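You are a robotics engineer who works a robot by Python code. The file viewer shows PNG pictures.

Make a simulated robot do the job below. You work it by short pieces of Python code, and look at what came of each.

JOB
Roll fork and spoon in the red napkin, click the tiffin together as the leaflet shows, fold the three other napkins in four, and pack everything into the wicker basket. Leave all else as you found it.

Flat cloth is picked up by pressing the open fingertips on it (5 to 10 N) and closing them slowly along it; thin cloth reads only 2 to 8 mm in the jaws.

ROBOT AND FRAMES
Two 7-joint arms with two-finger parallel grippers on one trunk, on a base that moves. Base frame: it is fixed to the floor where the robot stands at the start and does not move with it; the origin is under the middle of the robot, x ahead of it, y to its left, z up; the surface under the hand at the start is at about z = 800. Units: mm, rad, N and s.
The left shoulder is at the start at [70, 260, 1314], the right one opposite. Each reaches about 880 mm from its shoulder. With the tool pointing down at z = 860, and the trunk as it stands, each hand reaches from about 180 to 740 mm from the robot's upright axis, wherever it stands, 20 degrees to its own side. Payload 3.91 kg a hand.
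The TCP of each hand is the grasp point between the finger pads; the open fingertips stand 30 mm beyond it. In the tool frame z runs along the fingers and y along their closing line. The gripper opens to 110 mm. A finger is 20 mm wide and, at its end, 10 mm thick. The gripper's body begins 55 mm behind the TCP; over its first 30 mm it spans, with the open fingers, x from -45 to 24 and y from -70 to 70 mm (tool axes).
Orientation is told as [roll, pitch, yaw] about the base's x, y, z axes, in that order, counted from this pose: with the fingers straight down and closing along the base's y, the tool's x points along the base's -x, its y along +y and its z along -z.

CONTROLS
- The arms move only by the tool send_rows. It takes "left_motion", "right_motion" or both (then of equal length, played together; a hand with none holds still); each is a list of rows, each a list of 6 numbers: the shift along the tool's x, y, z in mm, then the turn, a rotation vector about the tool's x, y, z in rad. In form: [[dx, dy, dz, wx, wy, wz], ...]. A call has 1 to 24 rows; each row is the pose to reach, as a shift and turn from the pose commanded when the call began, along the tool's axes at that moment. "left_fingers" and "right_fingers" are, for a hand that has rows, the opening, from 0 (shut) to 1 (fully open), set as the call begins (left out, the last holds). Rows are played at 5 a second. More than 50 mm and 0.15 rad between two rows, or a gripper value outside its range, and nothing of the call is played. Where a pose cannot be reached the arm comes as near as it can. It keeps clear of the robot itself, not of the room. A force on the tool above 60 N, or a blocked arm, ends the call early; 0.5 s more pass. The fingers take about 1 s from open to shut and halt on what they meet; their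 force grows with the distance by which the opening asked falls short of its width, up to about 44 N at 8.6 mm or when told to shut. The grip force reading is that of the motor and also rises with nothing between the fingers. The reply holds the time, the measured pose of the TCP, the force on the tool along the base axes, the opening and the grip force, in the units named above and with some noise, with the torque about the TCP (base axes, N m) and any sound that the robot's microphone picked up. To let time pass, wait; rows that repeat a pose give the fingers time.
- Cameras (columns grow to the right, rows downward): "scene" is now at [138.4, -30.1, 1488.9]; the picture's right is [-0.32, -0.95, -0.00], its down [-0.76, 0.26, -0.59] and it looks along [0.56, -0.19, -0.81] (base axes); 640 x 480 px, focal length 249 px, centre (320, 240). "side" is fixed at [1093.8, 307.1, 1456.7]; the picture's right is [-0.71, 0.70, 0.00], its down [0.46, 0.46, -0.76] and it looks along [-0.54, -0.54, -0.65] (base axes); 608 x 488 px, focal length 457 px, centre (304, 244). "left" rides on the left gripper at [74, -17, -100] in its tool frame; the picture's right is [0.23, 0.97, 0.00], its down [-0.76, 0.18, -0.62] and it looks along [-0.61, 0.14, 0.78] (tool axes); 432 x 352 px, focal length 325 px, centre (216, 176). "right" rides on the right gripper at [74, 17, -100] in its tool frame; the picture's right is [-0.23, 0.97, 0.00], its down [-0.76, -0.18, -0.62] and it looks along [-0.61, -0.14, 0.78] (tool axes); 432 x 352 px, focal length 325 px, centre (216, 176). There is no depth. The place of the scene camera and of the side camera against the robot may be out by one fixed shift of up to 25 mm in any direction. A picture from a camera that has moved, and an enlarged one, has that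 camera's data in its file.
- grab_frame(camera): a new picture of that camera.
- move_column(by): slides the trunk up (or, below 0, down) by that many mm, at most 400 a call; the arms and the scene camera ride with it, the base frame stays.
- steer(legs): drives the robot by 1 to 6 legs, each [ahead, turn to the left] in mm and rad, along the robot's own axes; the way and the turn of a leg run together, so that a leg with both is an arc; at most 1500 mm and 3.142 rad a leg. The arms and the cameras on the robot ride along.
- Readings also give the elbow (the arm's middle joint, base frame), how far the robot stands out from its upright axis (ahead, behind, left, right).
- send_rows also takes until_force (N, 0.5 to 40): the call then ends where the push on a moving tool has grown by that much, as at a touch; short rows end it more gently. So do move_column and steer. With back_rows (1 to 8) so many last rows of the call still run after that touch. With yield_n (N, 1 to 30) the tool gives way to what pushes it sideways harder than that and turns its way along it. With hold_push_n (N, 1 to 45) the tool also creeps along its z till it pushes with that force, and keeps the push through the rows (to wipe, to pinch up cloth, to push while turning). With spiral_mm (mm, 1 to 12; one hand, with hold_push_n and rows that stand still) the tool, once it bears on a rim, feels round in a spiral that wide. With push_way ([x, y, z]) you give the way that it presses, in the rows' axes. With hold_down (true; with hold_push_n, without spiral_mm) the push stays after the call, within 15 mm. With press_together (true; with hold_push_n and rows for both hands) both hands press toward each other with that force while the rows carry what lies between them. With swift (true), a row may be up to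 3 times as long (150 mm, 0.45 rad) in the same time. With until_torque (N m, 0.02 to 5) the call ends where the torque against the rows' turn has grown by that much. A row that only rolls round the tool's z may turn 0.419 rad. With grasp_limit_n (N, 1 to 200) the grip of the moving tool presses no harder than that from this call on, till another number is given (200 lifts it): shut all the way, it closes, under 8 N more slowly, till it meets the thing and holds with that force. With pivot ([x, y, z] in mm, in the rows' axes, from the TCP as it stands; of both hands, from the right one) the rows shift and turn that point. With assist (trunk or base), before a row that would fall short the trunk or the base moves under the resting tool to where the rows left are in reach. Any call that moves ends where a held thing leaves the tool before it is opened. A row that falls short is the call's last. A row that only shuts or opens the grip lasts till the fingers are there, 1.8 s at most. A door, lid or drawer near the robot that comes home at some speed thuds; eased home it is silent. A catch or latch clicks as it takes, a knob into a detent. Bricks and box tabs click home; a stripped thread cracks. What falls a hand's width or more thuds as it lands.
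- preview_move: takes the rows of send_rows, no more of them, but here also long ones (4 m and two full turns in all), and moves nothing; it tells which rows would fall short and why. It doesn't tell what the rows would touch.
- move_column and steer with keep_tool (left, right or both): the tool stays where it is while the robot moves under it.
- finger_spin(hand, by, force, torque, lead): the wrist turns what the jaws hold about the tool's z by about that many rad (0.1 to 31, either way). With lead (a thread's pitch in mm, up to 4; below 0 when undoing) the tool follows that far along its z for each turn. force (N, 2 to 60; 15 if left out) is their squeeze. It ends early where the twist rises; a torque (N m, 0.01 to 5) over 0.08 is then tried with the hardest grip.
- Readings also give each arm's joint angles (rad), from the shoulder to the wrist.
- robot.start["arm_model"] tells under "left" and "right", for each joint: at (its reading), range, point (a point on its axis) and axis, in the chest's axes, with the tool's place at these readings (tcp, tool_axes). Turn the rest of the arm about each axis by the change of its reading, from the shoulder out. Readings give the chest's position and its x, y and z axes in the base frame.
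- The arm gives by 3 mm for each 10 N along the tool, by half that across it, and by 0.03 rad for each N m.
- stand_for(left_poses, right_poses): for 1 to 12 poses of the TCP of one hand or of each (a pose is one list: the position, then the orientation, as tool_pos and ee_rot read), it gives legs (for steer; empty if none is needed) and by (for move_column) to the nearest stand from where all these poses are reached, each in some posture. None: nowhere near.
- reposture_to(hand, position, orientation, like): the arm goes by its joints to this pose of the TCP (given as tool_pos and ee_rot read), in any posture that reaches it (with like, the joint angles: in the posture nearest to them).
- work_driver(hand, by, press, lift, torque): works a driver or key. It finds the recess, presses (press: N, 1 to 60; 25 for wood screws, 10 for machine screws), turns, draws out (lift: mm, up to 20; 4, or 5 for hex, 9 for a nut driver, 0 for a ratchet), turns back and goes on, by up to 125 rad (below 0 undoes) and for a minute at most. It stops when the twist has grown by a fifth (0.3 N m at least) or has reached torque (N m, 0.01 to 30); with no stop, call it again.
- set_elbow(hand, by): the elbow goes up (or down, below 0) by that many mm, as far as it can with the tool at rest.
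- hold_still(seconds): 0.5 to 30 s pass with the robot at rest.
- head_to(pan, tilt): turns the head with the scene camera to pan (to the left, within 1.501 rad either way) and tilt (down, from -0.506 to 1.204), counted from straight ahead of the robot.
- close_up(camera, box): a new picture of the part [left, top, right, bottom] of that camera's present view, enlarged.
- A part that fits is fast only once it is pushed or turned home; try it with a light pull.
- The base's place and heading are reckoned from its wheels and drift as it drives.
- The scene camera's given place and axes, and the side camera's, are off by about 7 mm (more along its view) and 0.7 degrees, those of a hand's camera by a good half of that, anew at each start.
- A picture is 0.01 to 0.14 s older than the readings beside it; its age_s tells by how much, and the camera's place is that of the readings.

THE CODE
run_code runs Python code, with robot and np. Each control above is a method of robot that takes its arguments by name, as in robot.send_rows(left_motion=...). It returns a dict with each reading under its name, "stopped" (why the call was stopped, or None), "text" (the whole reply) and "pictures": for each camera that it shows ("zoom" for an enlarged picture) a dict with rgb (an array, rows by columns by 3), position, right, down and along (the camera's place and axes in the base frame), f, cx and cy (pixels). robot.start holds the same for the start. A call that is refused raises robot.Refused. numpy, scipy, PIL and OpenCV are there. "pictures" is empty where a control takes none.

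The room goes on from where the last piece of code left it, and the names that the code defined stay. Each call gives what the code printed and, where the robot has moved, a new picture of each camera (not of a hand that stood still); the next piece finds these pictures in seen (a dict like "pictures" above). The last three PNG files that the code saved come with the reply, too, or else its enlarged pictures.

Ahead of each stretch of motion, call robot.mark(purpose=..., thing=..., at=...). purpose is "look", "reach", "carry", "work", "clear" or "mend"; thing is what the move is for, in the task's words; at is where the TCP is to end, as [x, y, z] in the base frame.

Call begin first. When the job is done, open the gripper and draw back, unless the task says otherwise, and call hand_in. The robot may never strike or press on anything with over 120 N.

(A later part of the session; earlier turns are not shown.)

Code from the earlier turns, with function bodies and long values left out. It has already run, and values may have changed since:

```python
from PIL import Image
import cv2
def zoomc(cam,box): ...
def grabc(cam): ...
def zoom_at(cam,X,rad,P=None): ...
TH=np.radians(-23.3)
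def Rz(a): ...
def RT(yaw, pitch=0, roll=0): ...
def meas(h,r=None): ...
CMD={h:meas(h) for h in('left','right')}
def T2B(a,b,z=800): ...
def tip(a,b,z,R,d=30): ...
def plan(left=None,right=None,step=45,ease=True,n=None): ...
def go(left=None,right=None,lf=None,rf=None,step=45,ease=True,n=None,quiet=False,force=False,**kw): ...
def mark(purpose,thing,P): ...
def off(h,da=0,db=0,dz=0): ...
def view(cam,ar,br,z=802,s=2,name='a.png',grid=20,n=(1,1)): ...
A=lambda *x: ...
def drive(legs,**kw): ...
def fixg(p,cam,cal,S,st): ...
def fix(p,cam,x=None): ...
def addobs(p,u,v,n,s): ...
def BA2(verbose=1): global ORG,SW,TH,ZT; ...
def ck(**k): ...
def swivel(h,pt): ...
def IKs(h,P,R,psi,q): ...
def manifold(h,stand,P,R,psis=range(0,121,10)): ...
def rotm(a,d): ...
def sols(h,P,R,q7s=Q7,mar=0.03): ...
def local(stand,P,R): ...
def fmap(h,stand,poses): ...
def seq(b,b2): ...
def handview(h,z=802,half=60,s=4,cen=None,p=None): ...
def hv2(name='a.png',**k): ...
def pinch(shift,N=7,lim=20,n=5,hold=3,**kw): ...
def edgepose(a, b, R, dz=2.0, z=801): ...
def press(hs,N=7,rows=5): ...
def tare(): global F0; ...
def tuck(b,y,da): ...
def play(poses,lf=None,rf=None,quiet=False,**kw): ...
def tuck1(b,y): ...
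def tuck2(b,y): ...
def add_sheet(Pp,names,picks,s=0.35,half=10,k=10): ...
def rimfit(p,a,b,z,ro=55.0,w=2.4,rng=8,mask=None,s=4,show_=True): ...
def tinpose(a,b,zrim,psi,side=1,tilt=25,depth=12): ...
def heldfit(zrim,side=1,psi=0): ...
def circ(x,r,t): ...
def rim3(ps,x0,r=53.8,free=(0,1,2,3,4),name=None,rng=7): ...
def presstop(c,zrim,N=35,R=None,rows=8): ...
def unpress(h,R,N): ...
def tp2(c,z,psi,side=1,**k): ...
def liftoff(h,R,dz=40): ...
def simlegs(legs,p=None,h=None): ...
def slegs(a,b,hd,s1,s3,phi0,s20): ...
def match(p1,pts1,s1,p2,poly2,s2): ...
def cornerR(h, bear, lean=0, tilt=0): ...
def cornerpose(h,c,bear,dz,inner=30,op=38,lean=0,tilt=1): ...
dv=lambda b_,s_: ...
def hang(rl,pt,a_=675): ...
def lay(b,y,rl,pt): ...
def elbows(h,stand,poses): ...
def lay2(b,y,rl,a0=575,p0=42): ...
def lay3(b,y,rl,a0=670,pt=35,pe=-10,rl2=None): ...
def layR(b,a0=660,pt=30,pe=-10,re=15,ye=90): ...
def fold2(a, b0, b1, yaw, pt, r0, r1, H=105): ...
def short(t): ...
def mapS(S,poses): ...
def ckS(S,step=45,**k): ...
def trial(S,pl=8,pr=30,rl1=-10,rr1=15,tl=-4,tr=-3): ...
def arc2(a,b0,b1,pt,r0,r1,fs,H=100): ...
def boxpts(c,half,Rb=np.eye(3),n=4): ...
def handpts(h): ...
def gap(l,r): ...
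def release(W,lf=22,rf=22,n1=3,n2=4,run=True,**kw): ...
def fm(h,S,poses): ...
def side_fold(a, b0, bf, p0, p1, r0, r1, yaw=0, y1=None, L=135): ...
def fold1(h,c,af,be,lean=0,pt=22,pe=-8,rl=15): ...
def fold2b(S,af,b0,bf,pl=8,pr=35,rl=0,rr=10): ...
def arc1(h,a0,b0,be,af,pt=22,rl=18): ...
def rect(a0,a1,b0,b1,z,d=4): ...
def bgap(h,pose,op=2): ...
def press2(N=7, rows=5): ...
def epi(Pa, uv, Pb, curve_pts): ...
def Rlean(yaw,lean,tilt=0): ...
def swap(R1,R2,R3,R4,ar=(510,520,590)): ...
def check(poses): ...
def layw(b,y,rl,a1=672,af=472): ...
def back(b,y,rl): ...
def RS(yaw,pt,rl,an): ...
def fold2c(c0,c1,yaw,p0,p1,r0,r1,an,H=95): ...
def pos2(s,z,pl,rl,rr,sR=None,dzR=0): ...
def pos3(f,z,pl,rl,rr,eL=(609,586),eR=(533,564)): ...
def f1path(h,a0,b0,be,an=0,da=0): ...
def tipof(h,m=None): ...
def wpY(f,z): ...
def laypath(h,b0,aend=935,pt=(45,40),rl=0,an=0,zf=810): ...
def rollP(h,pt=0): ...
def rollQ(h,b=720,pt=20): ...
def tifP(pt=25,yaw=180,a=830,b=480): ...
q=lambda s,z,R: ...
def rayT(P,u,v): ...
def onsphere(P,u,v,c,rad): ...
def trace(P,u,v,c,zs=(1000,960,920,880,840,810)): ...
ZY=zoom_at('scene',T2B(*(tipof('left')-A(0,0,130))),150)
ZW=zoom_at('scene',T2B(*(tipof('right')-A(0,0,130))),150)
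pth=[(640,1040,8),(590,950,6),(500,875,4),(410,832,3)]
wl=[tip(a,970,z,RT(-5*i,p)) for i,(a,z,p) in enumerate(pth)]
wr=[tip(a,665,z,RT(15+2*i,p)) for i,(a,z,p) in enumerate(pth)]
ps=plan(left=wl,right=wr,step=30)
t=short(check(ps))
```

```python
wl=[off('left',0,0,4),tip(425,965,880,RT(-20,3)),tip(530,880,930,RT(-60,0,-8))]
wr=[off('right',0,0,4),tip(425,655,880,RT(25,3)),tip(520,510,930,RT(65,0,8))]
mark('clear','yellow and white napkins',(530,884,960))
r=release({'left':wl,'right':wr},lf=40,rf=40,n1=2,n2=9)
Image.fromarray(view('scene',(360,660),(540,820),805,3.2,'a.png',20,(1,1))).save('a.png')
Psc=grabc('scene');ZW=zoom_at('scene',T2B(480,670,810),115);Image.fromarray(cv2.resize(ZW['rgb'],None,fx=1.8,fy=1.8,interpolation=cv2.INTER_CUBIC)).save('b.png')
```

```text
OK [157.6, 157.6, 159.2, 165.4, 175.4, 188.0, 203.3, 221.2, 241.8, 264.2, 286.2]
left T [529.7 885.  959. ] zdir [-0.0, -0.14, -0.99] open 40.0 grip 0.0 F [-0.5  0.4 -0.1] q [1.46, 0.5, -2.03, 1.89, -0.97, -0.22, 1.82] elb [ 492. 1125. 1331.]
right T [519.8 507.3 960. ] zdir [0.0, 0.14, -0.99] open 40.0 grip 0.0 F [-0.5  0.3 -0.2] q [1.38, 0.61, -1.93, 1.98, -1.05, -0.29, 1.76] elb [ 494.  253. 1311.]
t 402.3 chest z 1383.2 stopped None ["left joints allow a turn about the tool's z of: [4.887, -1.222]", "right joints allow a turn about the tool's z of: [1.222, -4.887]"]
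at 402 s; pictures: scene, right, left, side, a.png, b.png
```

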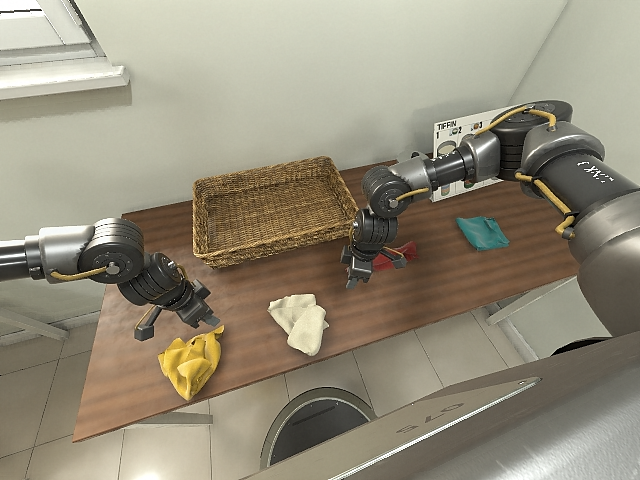

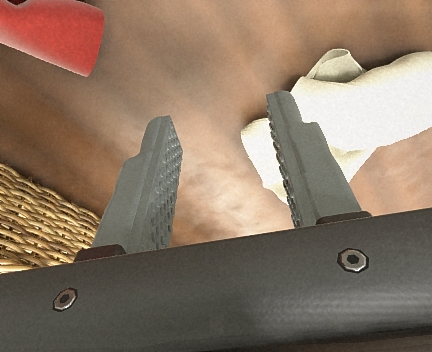

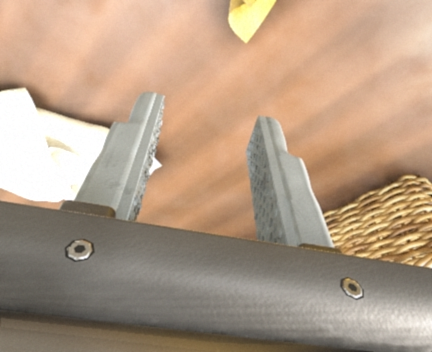

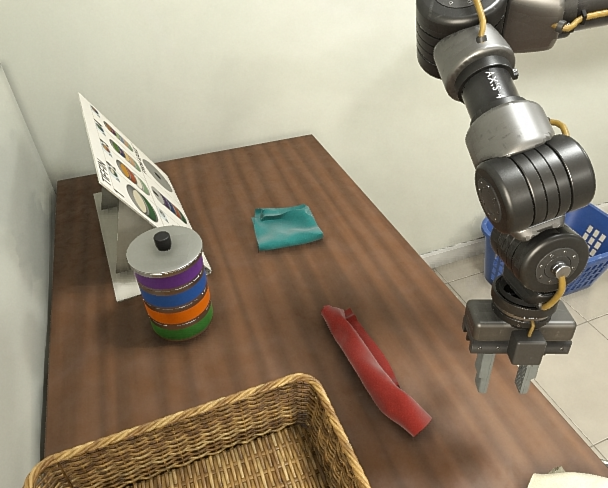

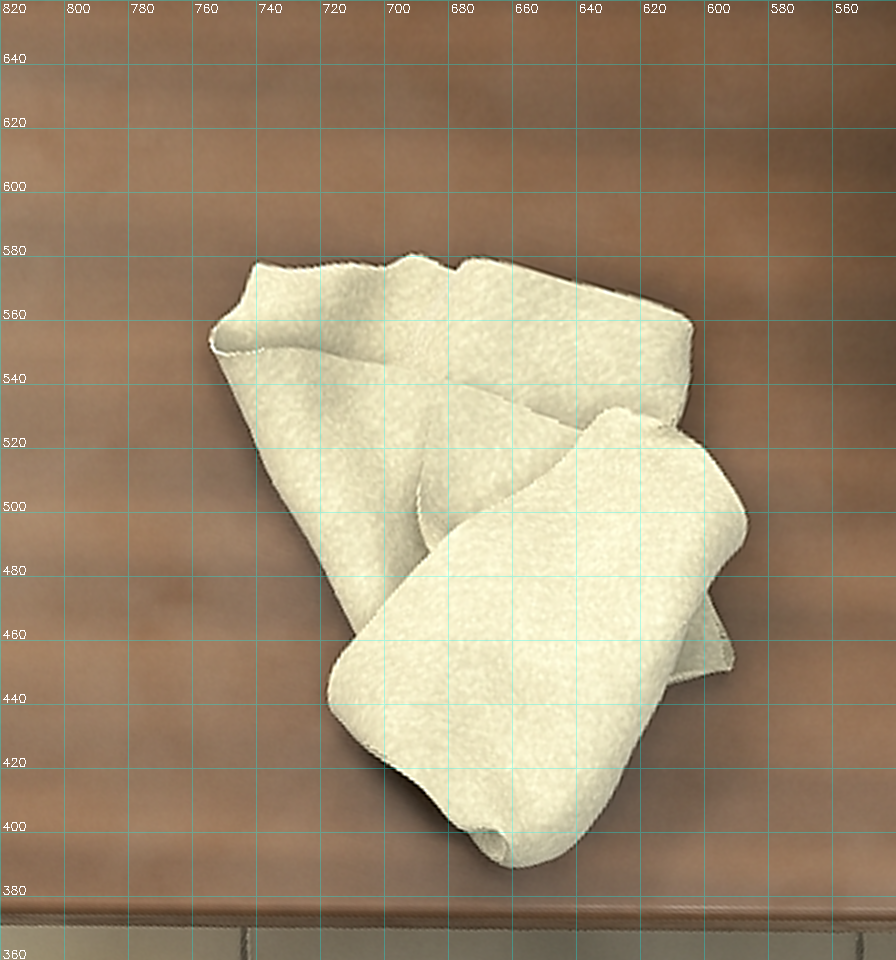

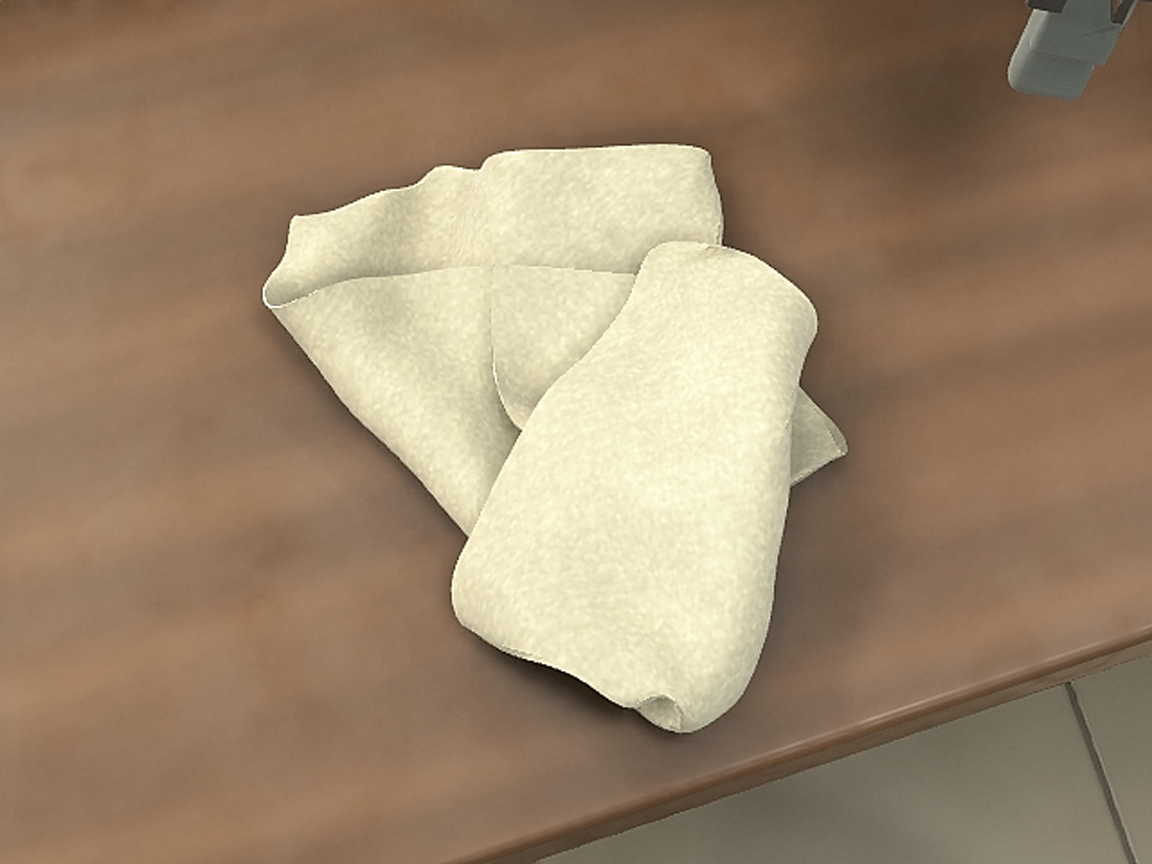

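```python
def enh(im,k=2.2,s=1):
    g=im.astype(np.float32);b=cv2.GaussianBlur(g,(0,0),12);o=np.clip((g-b)*k+0.8*b,0,255).astype(np.uint8)
    return cv2.resize(o,None,fx=s,fy=s,interpolation=cv2.INTER_CUBIC) if s!=1 else o
Z=zoom_at('scene',T2B(500,675,810),60)
Image.fromarray(enh(Z['rgb'],2.2,2)).save('a.png')
zr=zoomc('right',[230,30,432,230]);zl=zoomc('left',[0,60,200,230])
Image.fromarray(np.hstack([cv2.resize(enh(zl['rgb'],2),(640,540)),cv2.resize(enh(zr['rgb'],2),(640,540))])).save('b.png')
Image.fromarray(enh(zoomc('side',[500,420,608,488])['rgb'],2)).save('c.png')
```

```text
at 402 s; pictures: a.png, b.png, c.png
```

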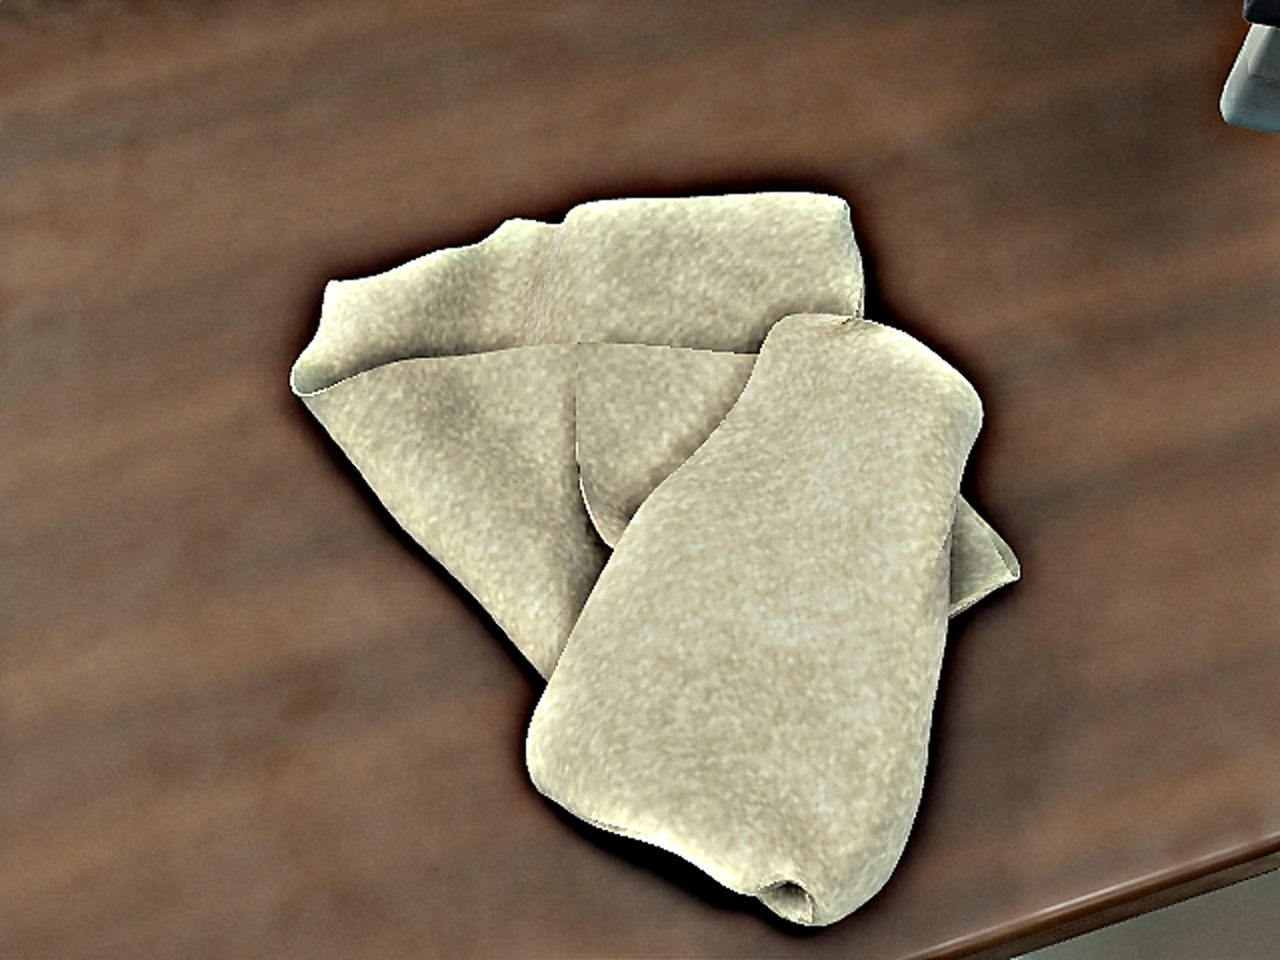

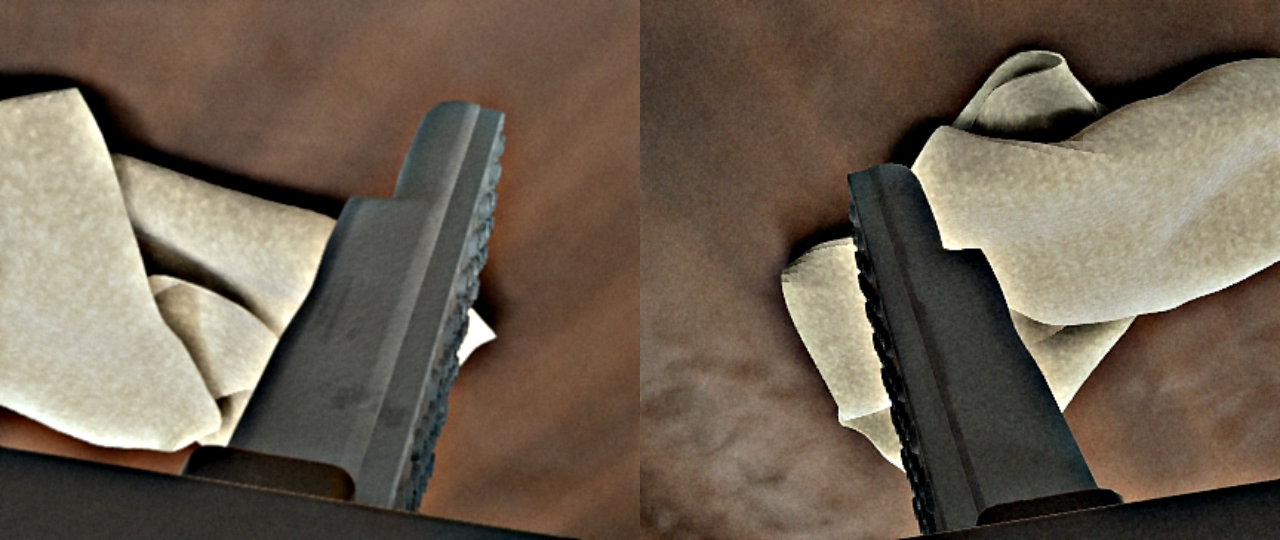

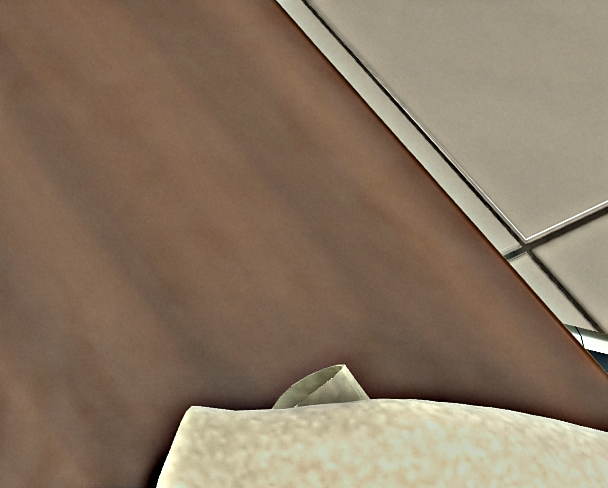

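```python
RA=RT(-90,-1.5,0)
mark('mend','white napkin',(578,731,870))
r=go(left=[tip(560,790,890,RT(-80,0,-3)),tip(578,731,840,RA)],lf=36,step=40)
Image.fromarray(handview('left')).save('a.png')
ZL=zoomc('left',[110,20,330,200]);Image.fromarray(enh(ZL['rgb'],1.6,2)).save('b.png')
```

```text
left T [578.3 730.5 870. ] zdir [-0.03, 0.0, -1.0] open 36.0 grip 0.0 F [-0.3  0.5  0.1] q [1.32, -0.09, -2.17, 1.19, -0.96, -0.0, 1.32] elb [ 515.  908. 1273.]
t 404.0 chest z 1382.8 stopped None ["left joints allow a turn about the tool's z of: [4.538, -2.094]"]
at 404 s; pictures: scene, left, side, a.png, b.png
```

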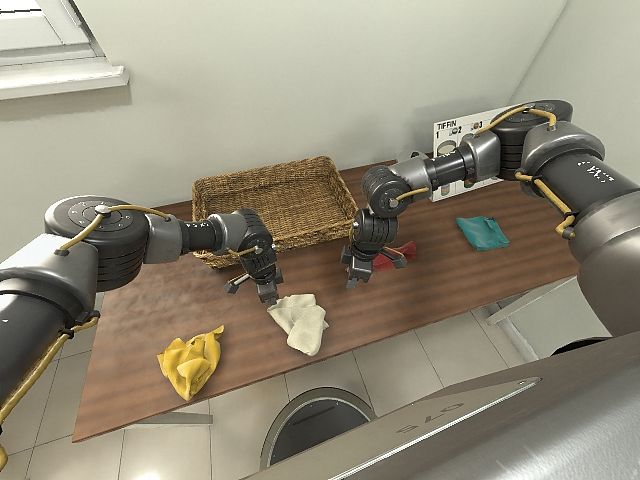

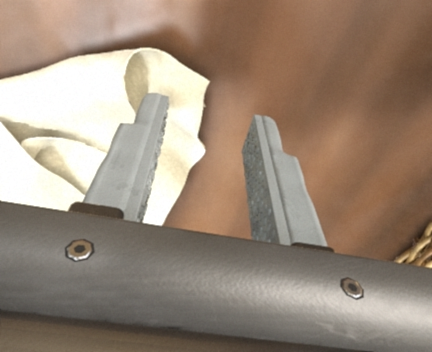

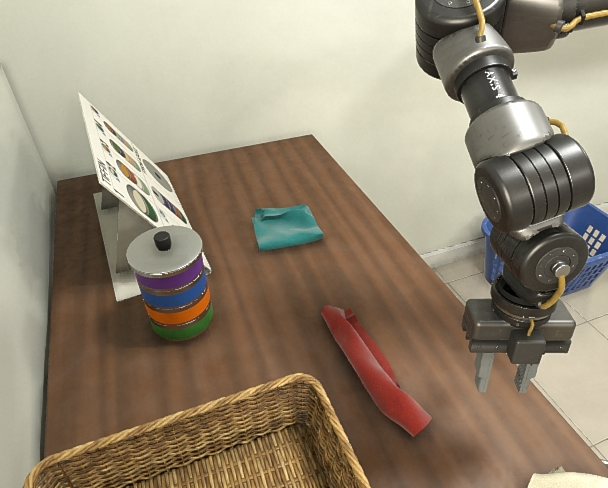

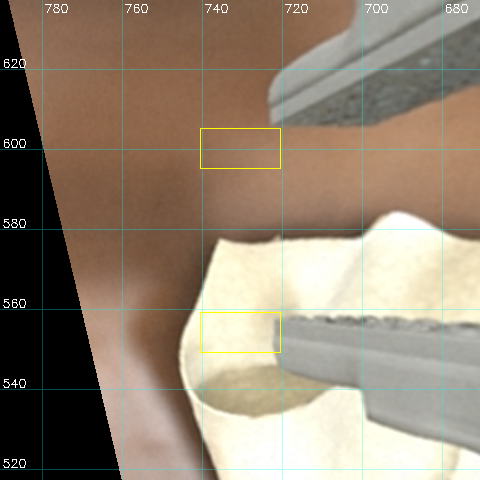

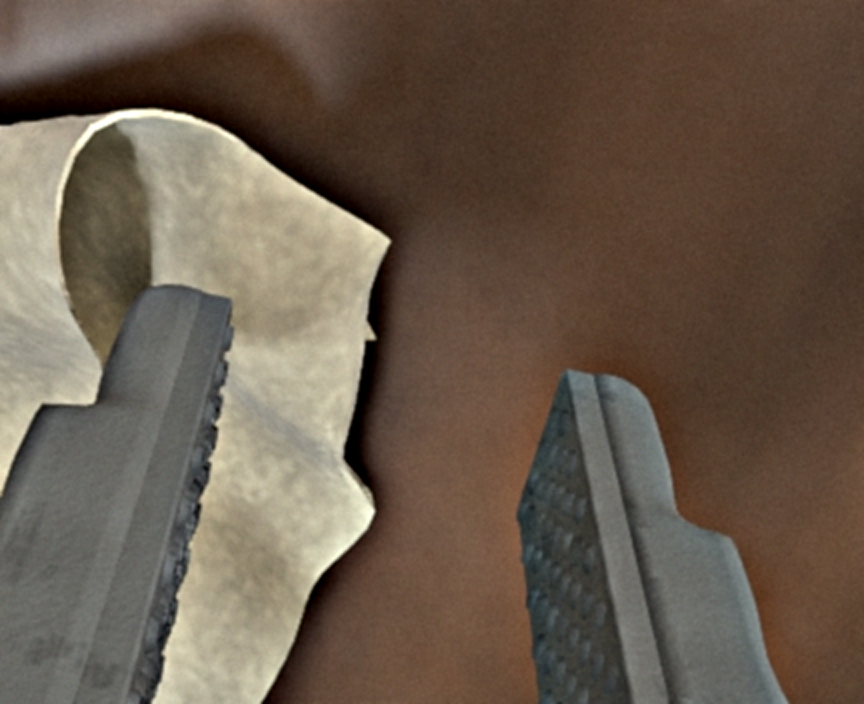

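```python
RA=RT(90,-1.5,0)
wl=[tip(577,800,880,RT(-90,-1.5,-3)),tip(575,885,885,RT(-90,-1.5,-8))]
wr=[tip(555,640,915,RT(80,0,4)),tip(574,722,880,RT(90,-1.5,0)),tip(576,737,838,RA)]
ps=plan(left=wl,right=wr,step=40);t=short(check(ps));print(t,[gap(l,r) for l,r in zip(ps['left'],ps['right'])])
if t=='OK':
    mark('mend','white napkin',(576,737,868))
    r=play(ps,rf=36)
    Image.fromarray(handview('right')).save('a.png')
    ZL=zoomc('right',[110,20,330,200]);Image.fromarray(enh(ZL['rgb'],1.6,2)).save('b.png')
```

```text
OK [132.5, 111.0, 94.0, 79.9, 67.0, 55.8, 60.4, 69.1]
left T [575.9 889.1 914.8] zdir [-0.03, -0.14, -0.99] open 36.0 grip 0.0 F [-0.8 -0.   0. ] q [1.44, 0.41, -2.15, 1.61, -0.83, -0.07, 1.14] elb [ 502. 1097. 1318.]
right T [576.6 735.9 867.9] zdir [-0.03, -0.0, -1.0] open 36.0 grip 0.1 F [-0.2  0.4  0.2] q [1.24, -0.19, -2.05, 1.01, -1.07, -0.04, 1.29] elb [ 509.  548. 1251.]
t 406.0 chest z 1383.1 stopped None ["left joints allow a turn about the tool's z of: [4.189, -2.094]", "right joints allow a turn about the tool's z of: [2.618, -4.538]"]
at 406 s; pictures: scene, right, left, side, a.png, b.png
```

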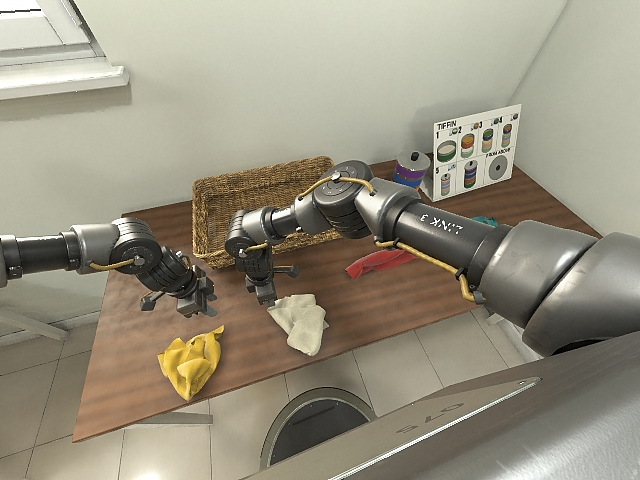

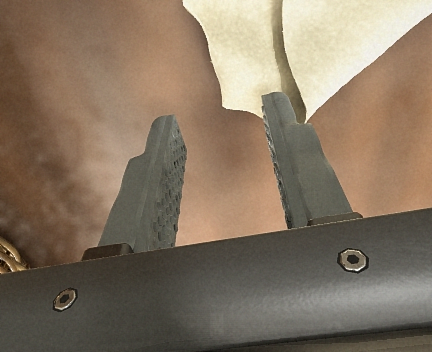

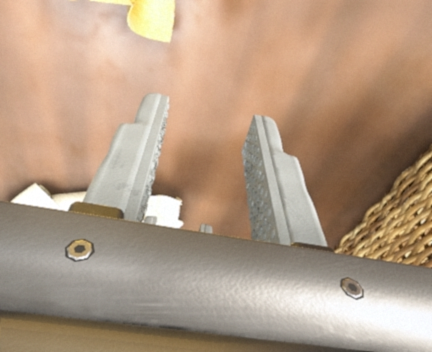

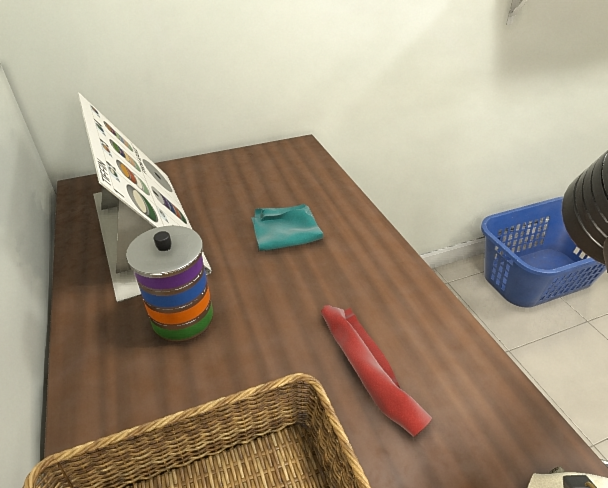

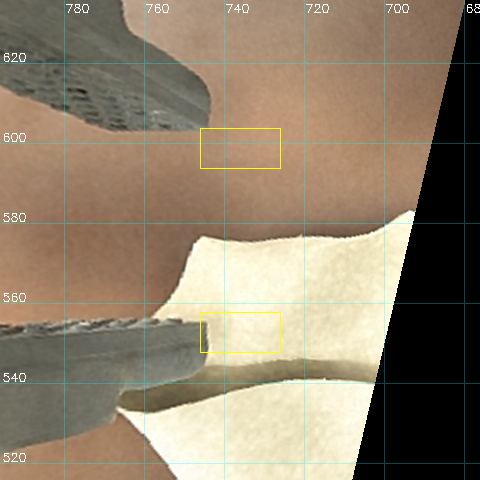

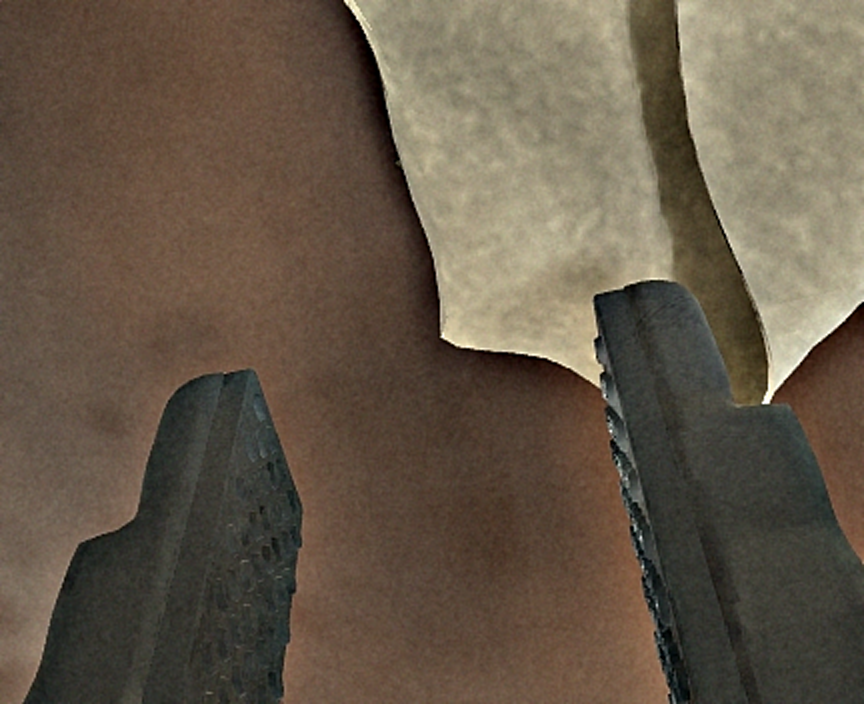

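```python
tare()
mark('mend','white napkin',(559,739,831))
go(right=[tip(574.5,739.5,805,RA)],step=20,quiet=True)
r,pw=press(['right'],6)
r=pinch({'right':(-16,0)},N=6,lim=40,n=5,push_way=pw)
ZL=zoomc('right',[110,20,330,200]);Image.fromarray(enh(ZL['rgb'],1.6,2)).save('b.png')
```

```text
right T [575.7 739.9 830.8] zdir [-0.03, -0.0, -1.0] open 36.0 grip 0.1 F [-0.6  0.1  6.7] q [1.16, -0.24, -2.09, 0.84, -1.01, -0.02, 1.21] elb [ 491.  566. 1224.]
t 408.2 chest z 1383.0 stopped None ["right joints allow a turn about the tool's z of: [2.967, -4.538]"]
{'right': [-0.02, -0.05, -0.01]}
right T [560.6 740.2 831.2] zdir [-0.02, -0.0, -1.0] open 1.6 grip 43.8 F [1.2 0.2 8.5] q [1.16, -0.22, -2.07, 0.93, -1.02, -0.08, 1.26] elb [ 494.  557. 1223.]
t 410.0 chest z 1383.1 stopped None ["right joints allow a turn about the tool's z of: [2.793, -4.538]"]
at 410 s; pictures: scene, right, side, b.png
```

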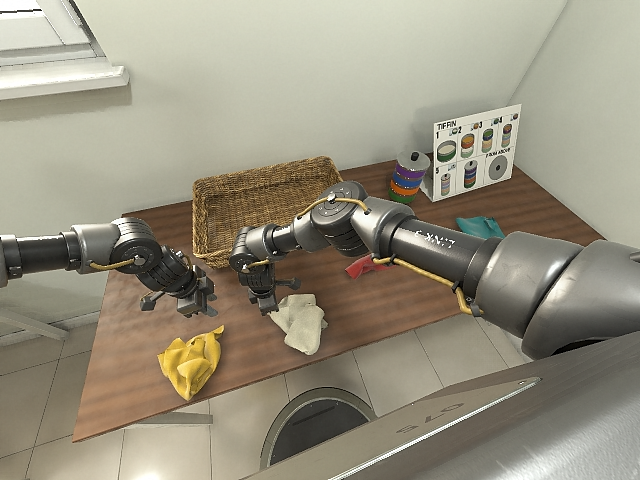

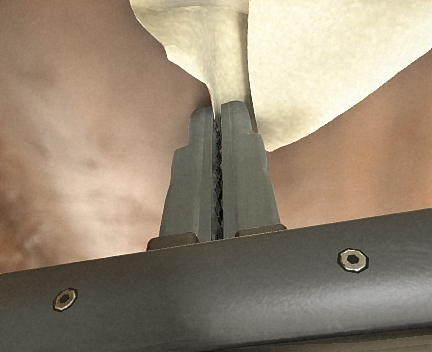

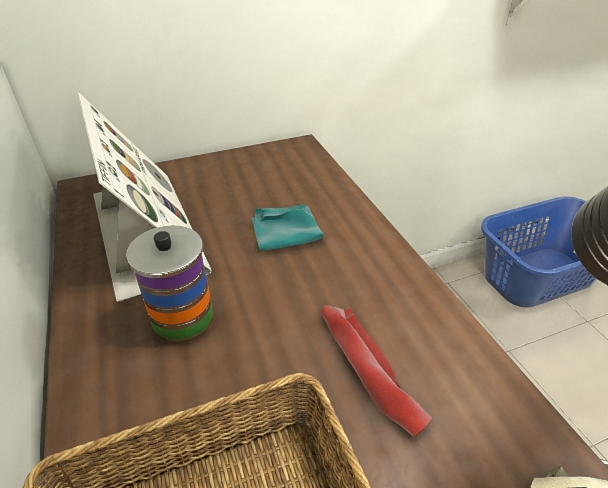

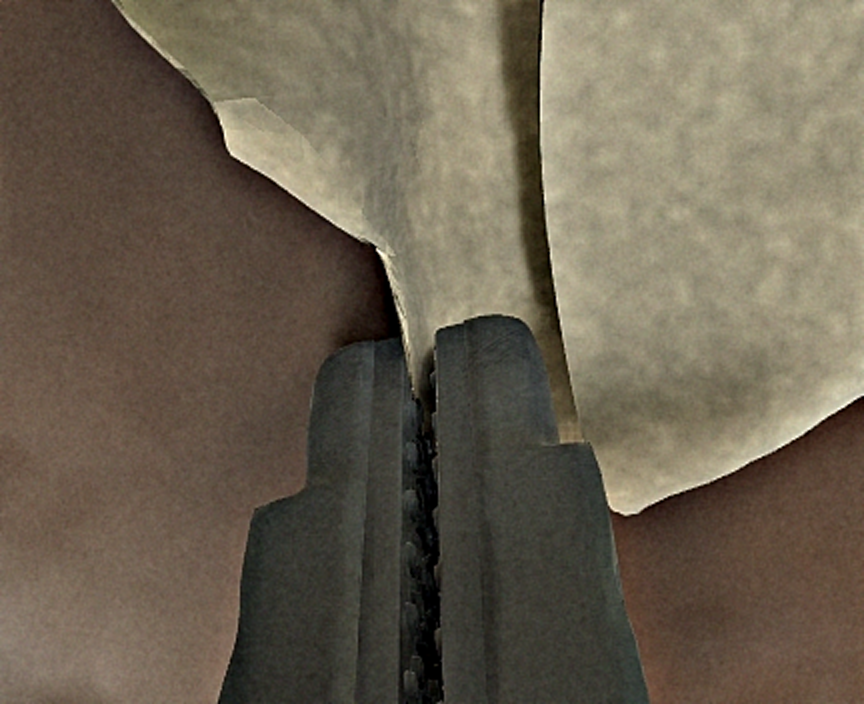

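```python
CMD['right']=(meas('right')[0]-A(0,0,2),Rz(TH)@RA)
fl=[tip(562,732,840,RT(95,0)),tip(568,690,895,RT(125,0)),tip(572,635,925,RT(170,0)),tip(575,570,925,RT(225,0)),tip(575,515,900,RT(268,0))]
print(short(check(plan(right=fl,step=30))))
mark('mend','white napkin',(572,635,955))
r=go(right=fl[:3],step=30)
Image.fromarray(view('scene',(360,660),(500,820),805,3.0,'a.png',20,(1,1))).save('a.png')
```

```text
OK
right T [570.6 634.6 954.5] zdir [0.0, 0.0, -1.0] open 1.6 grip 44.3 F [-0.4  0.4 -0.3] q [1.54, 0.09, -2.17, 1.62, -0.97, -0.06, 0.16] elb [ 549.  443. 1354.]
t 413.9 chest z 1384.4 stopped None ["right joints allow a turn about the tool's z of: [2.967, -3.316]"]
at 414 s; pictures: scene, right, side, a.png
```

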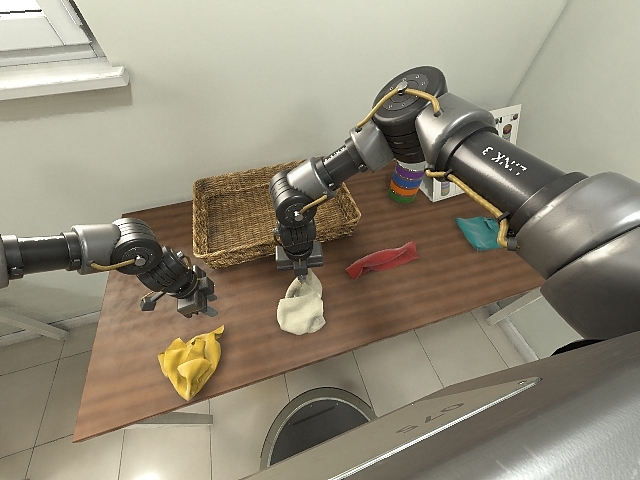

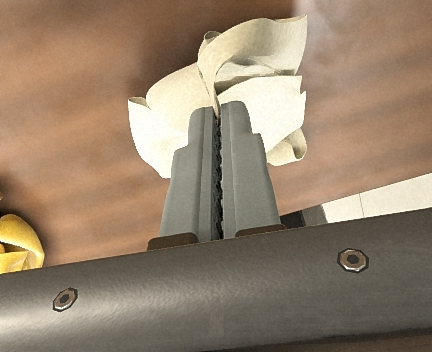

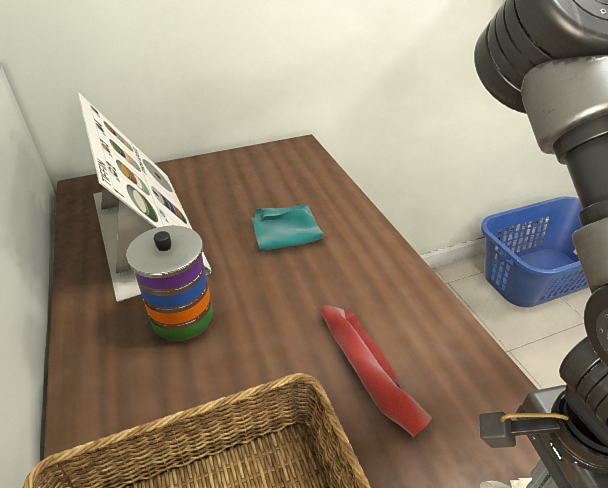

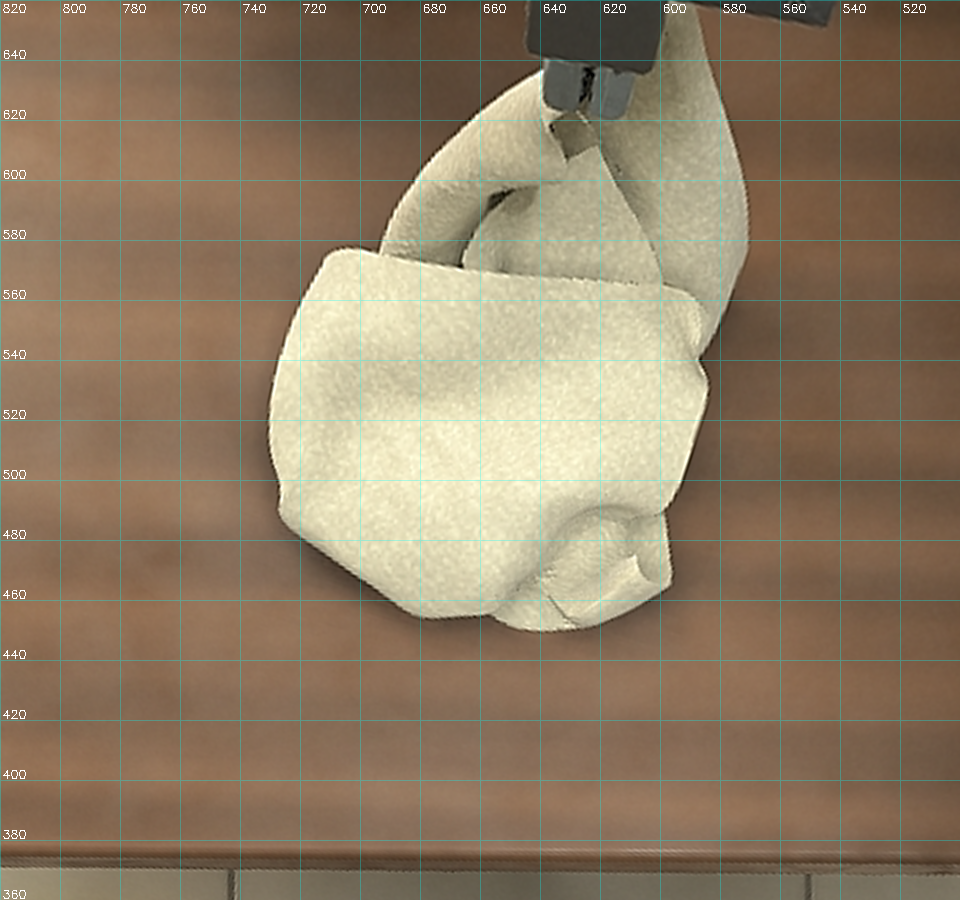

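```python
ZL=zoomc('right',[115,5,325,185]);Image.fromarray(enh(ZL['rgb'],1.6,2.4)).save('b.png')
Z=zoom_at('scene',T2B(540,650,860),70);Image.fromarray(enh(Z['rgb'],2.0,2)).save('a.png')
Image.fromarray(cv2.resize(grabc('left')['rgb'],None,fx=2,fy=2)).save('c.png')
```

```text
at 414 s; pictures: b.png, a.png, c.png
```

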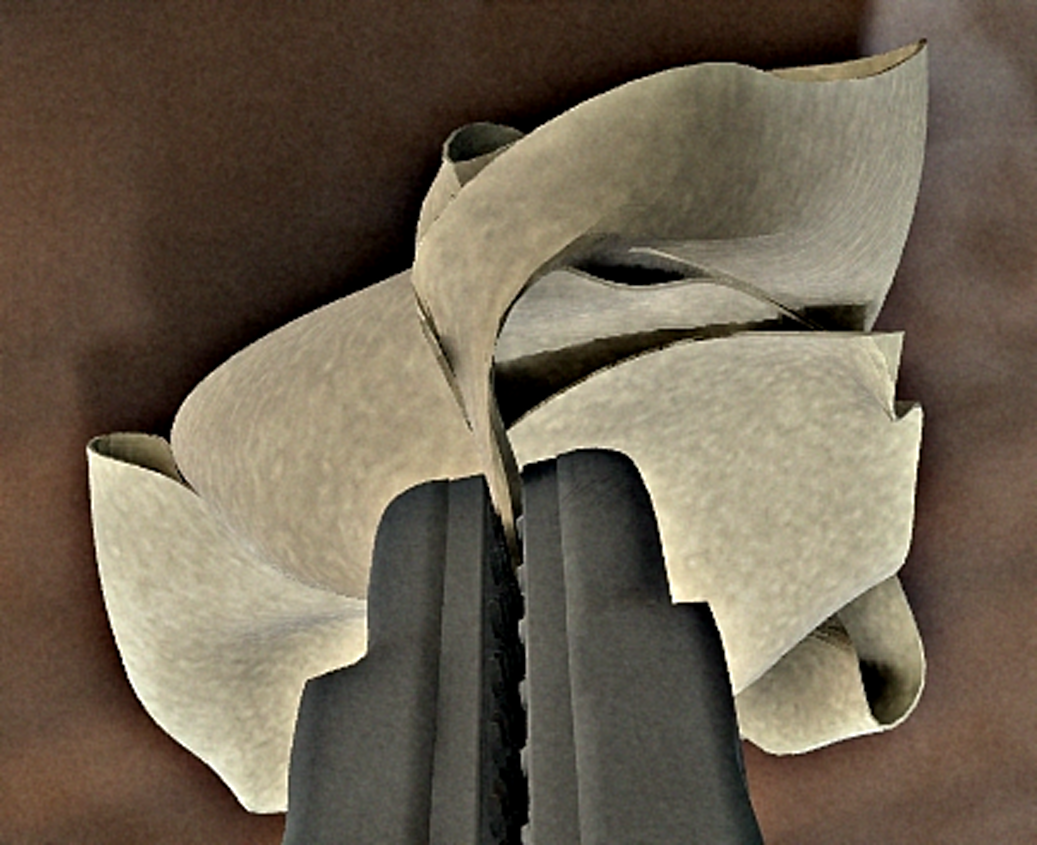

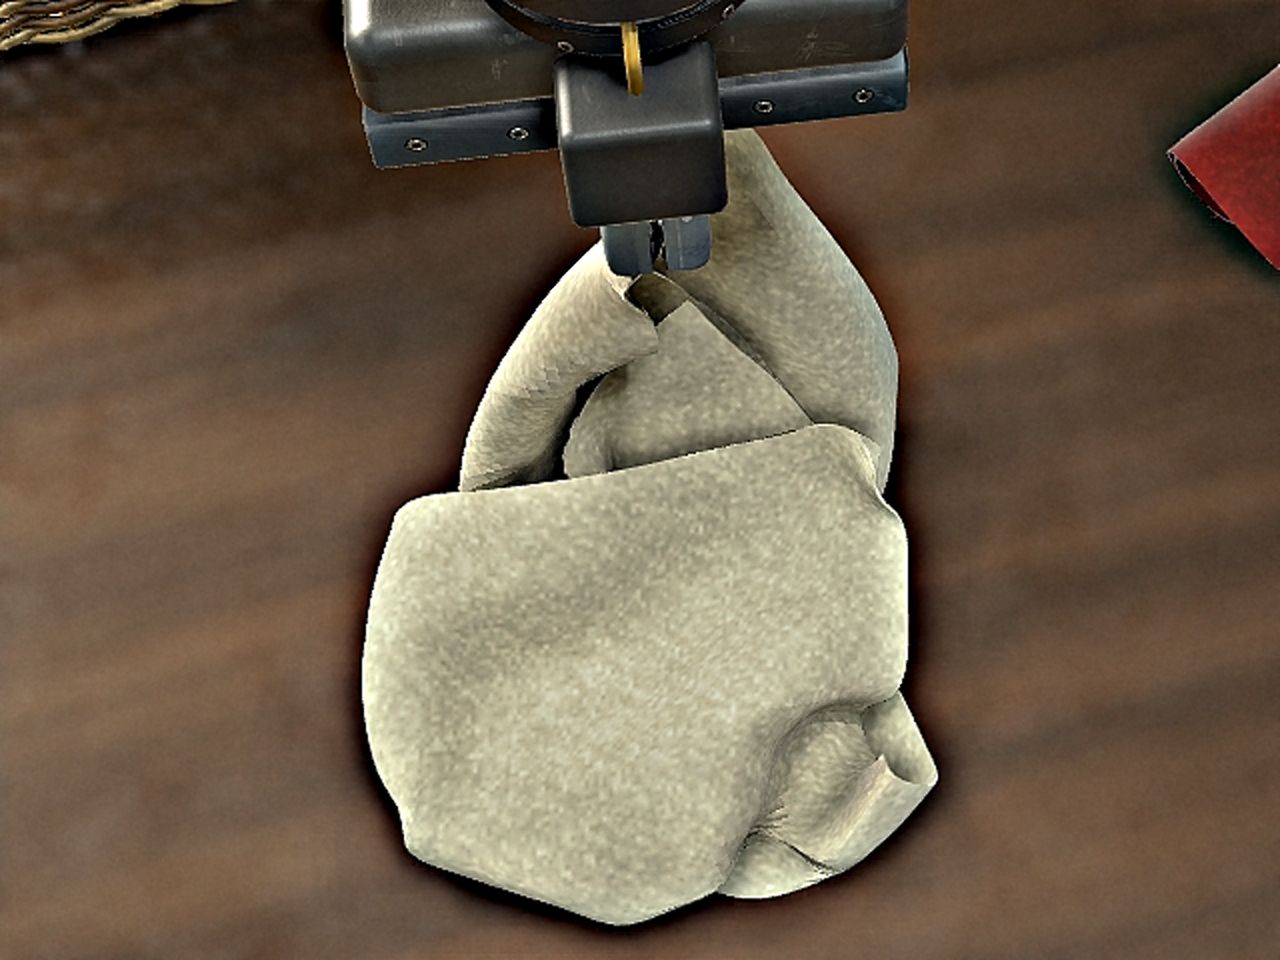

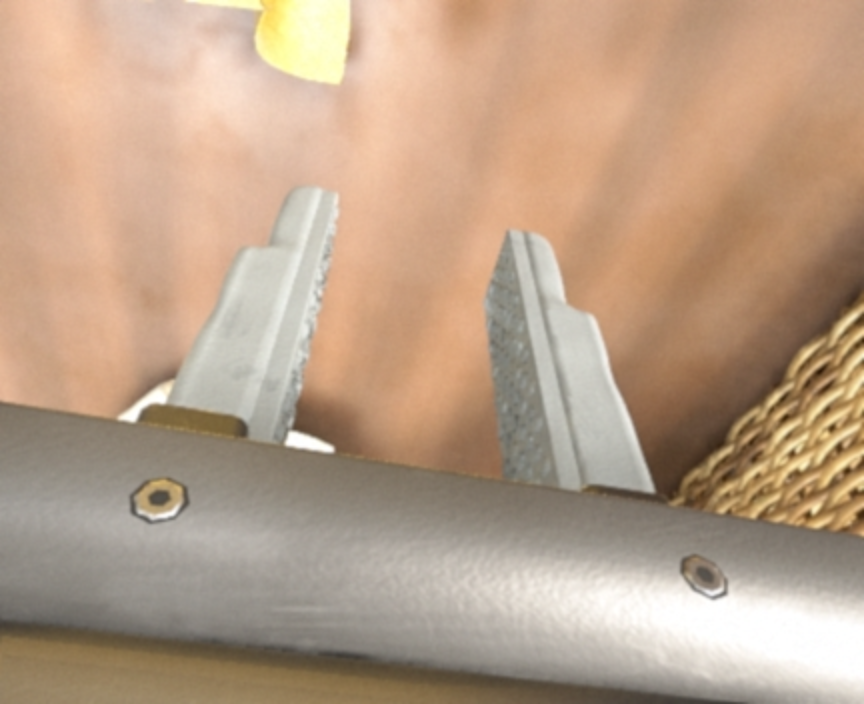

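```python
wr=[tip(565,640,1050,RT(165,8)),tip(575,650,1190,RT(160,22))]
t=short(check(plan(right=wr,step=35)));print(t)
if t=='OK':
    mark('mend','white napkin',(564,650,1218))
    r=go(right=wr,step=35)
    Z=zoom_at('scene',T2B(*(tipof('right')-A(0,0,150))),150);Image.fromarray(enh(Z['rgb'],1.8,2)).save('a.png')
    ZL=zoomc('right',[90,0,350,212]);Image.fromarray(enh(ZL['rgb'],1.6,2.2)).save('b.png')
```

```text
OK
right T [ 563.4  650.3 1217.7] zdir [0.37, -0.0, -0.93] open 1.6 grip 43.9 F [-0.1  0.5 -0.5] q [2.13, 0.08, -1.94, 2.13, -1.18, -0.03, 0.82] elb [ 497.  447. 1575.]
t 416.2 chest z 1383.1 stopped None ["right joints allow a turn about the tool's z of: [2.094, -3.84]"]
at 418 s; pictures: scene, right, side, a.png, b.png
```

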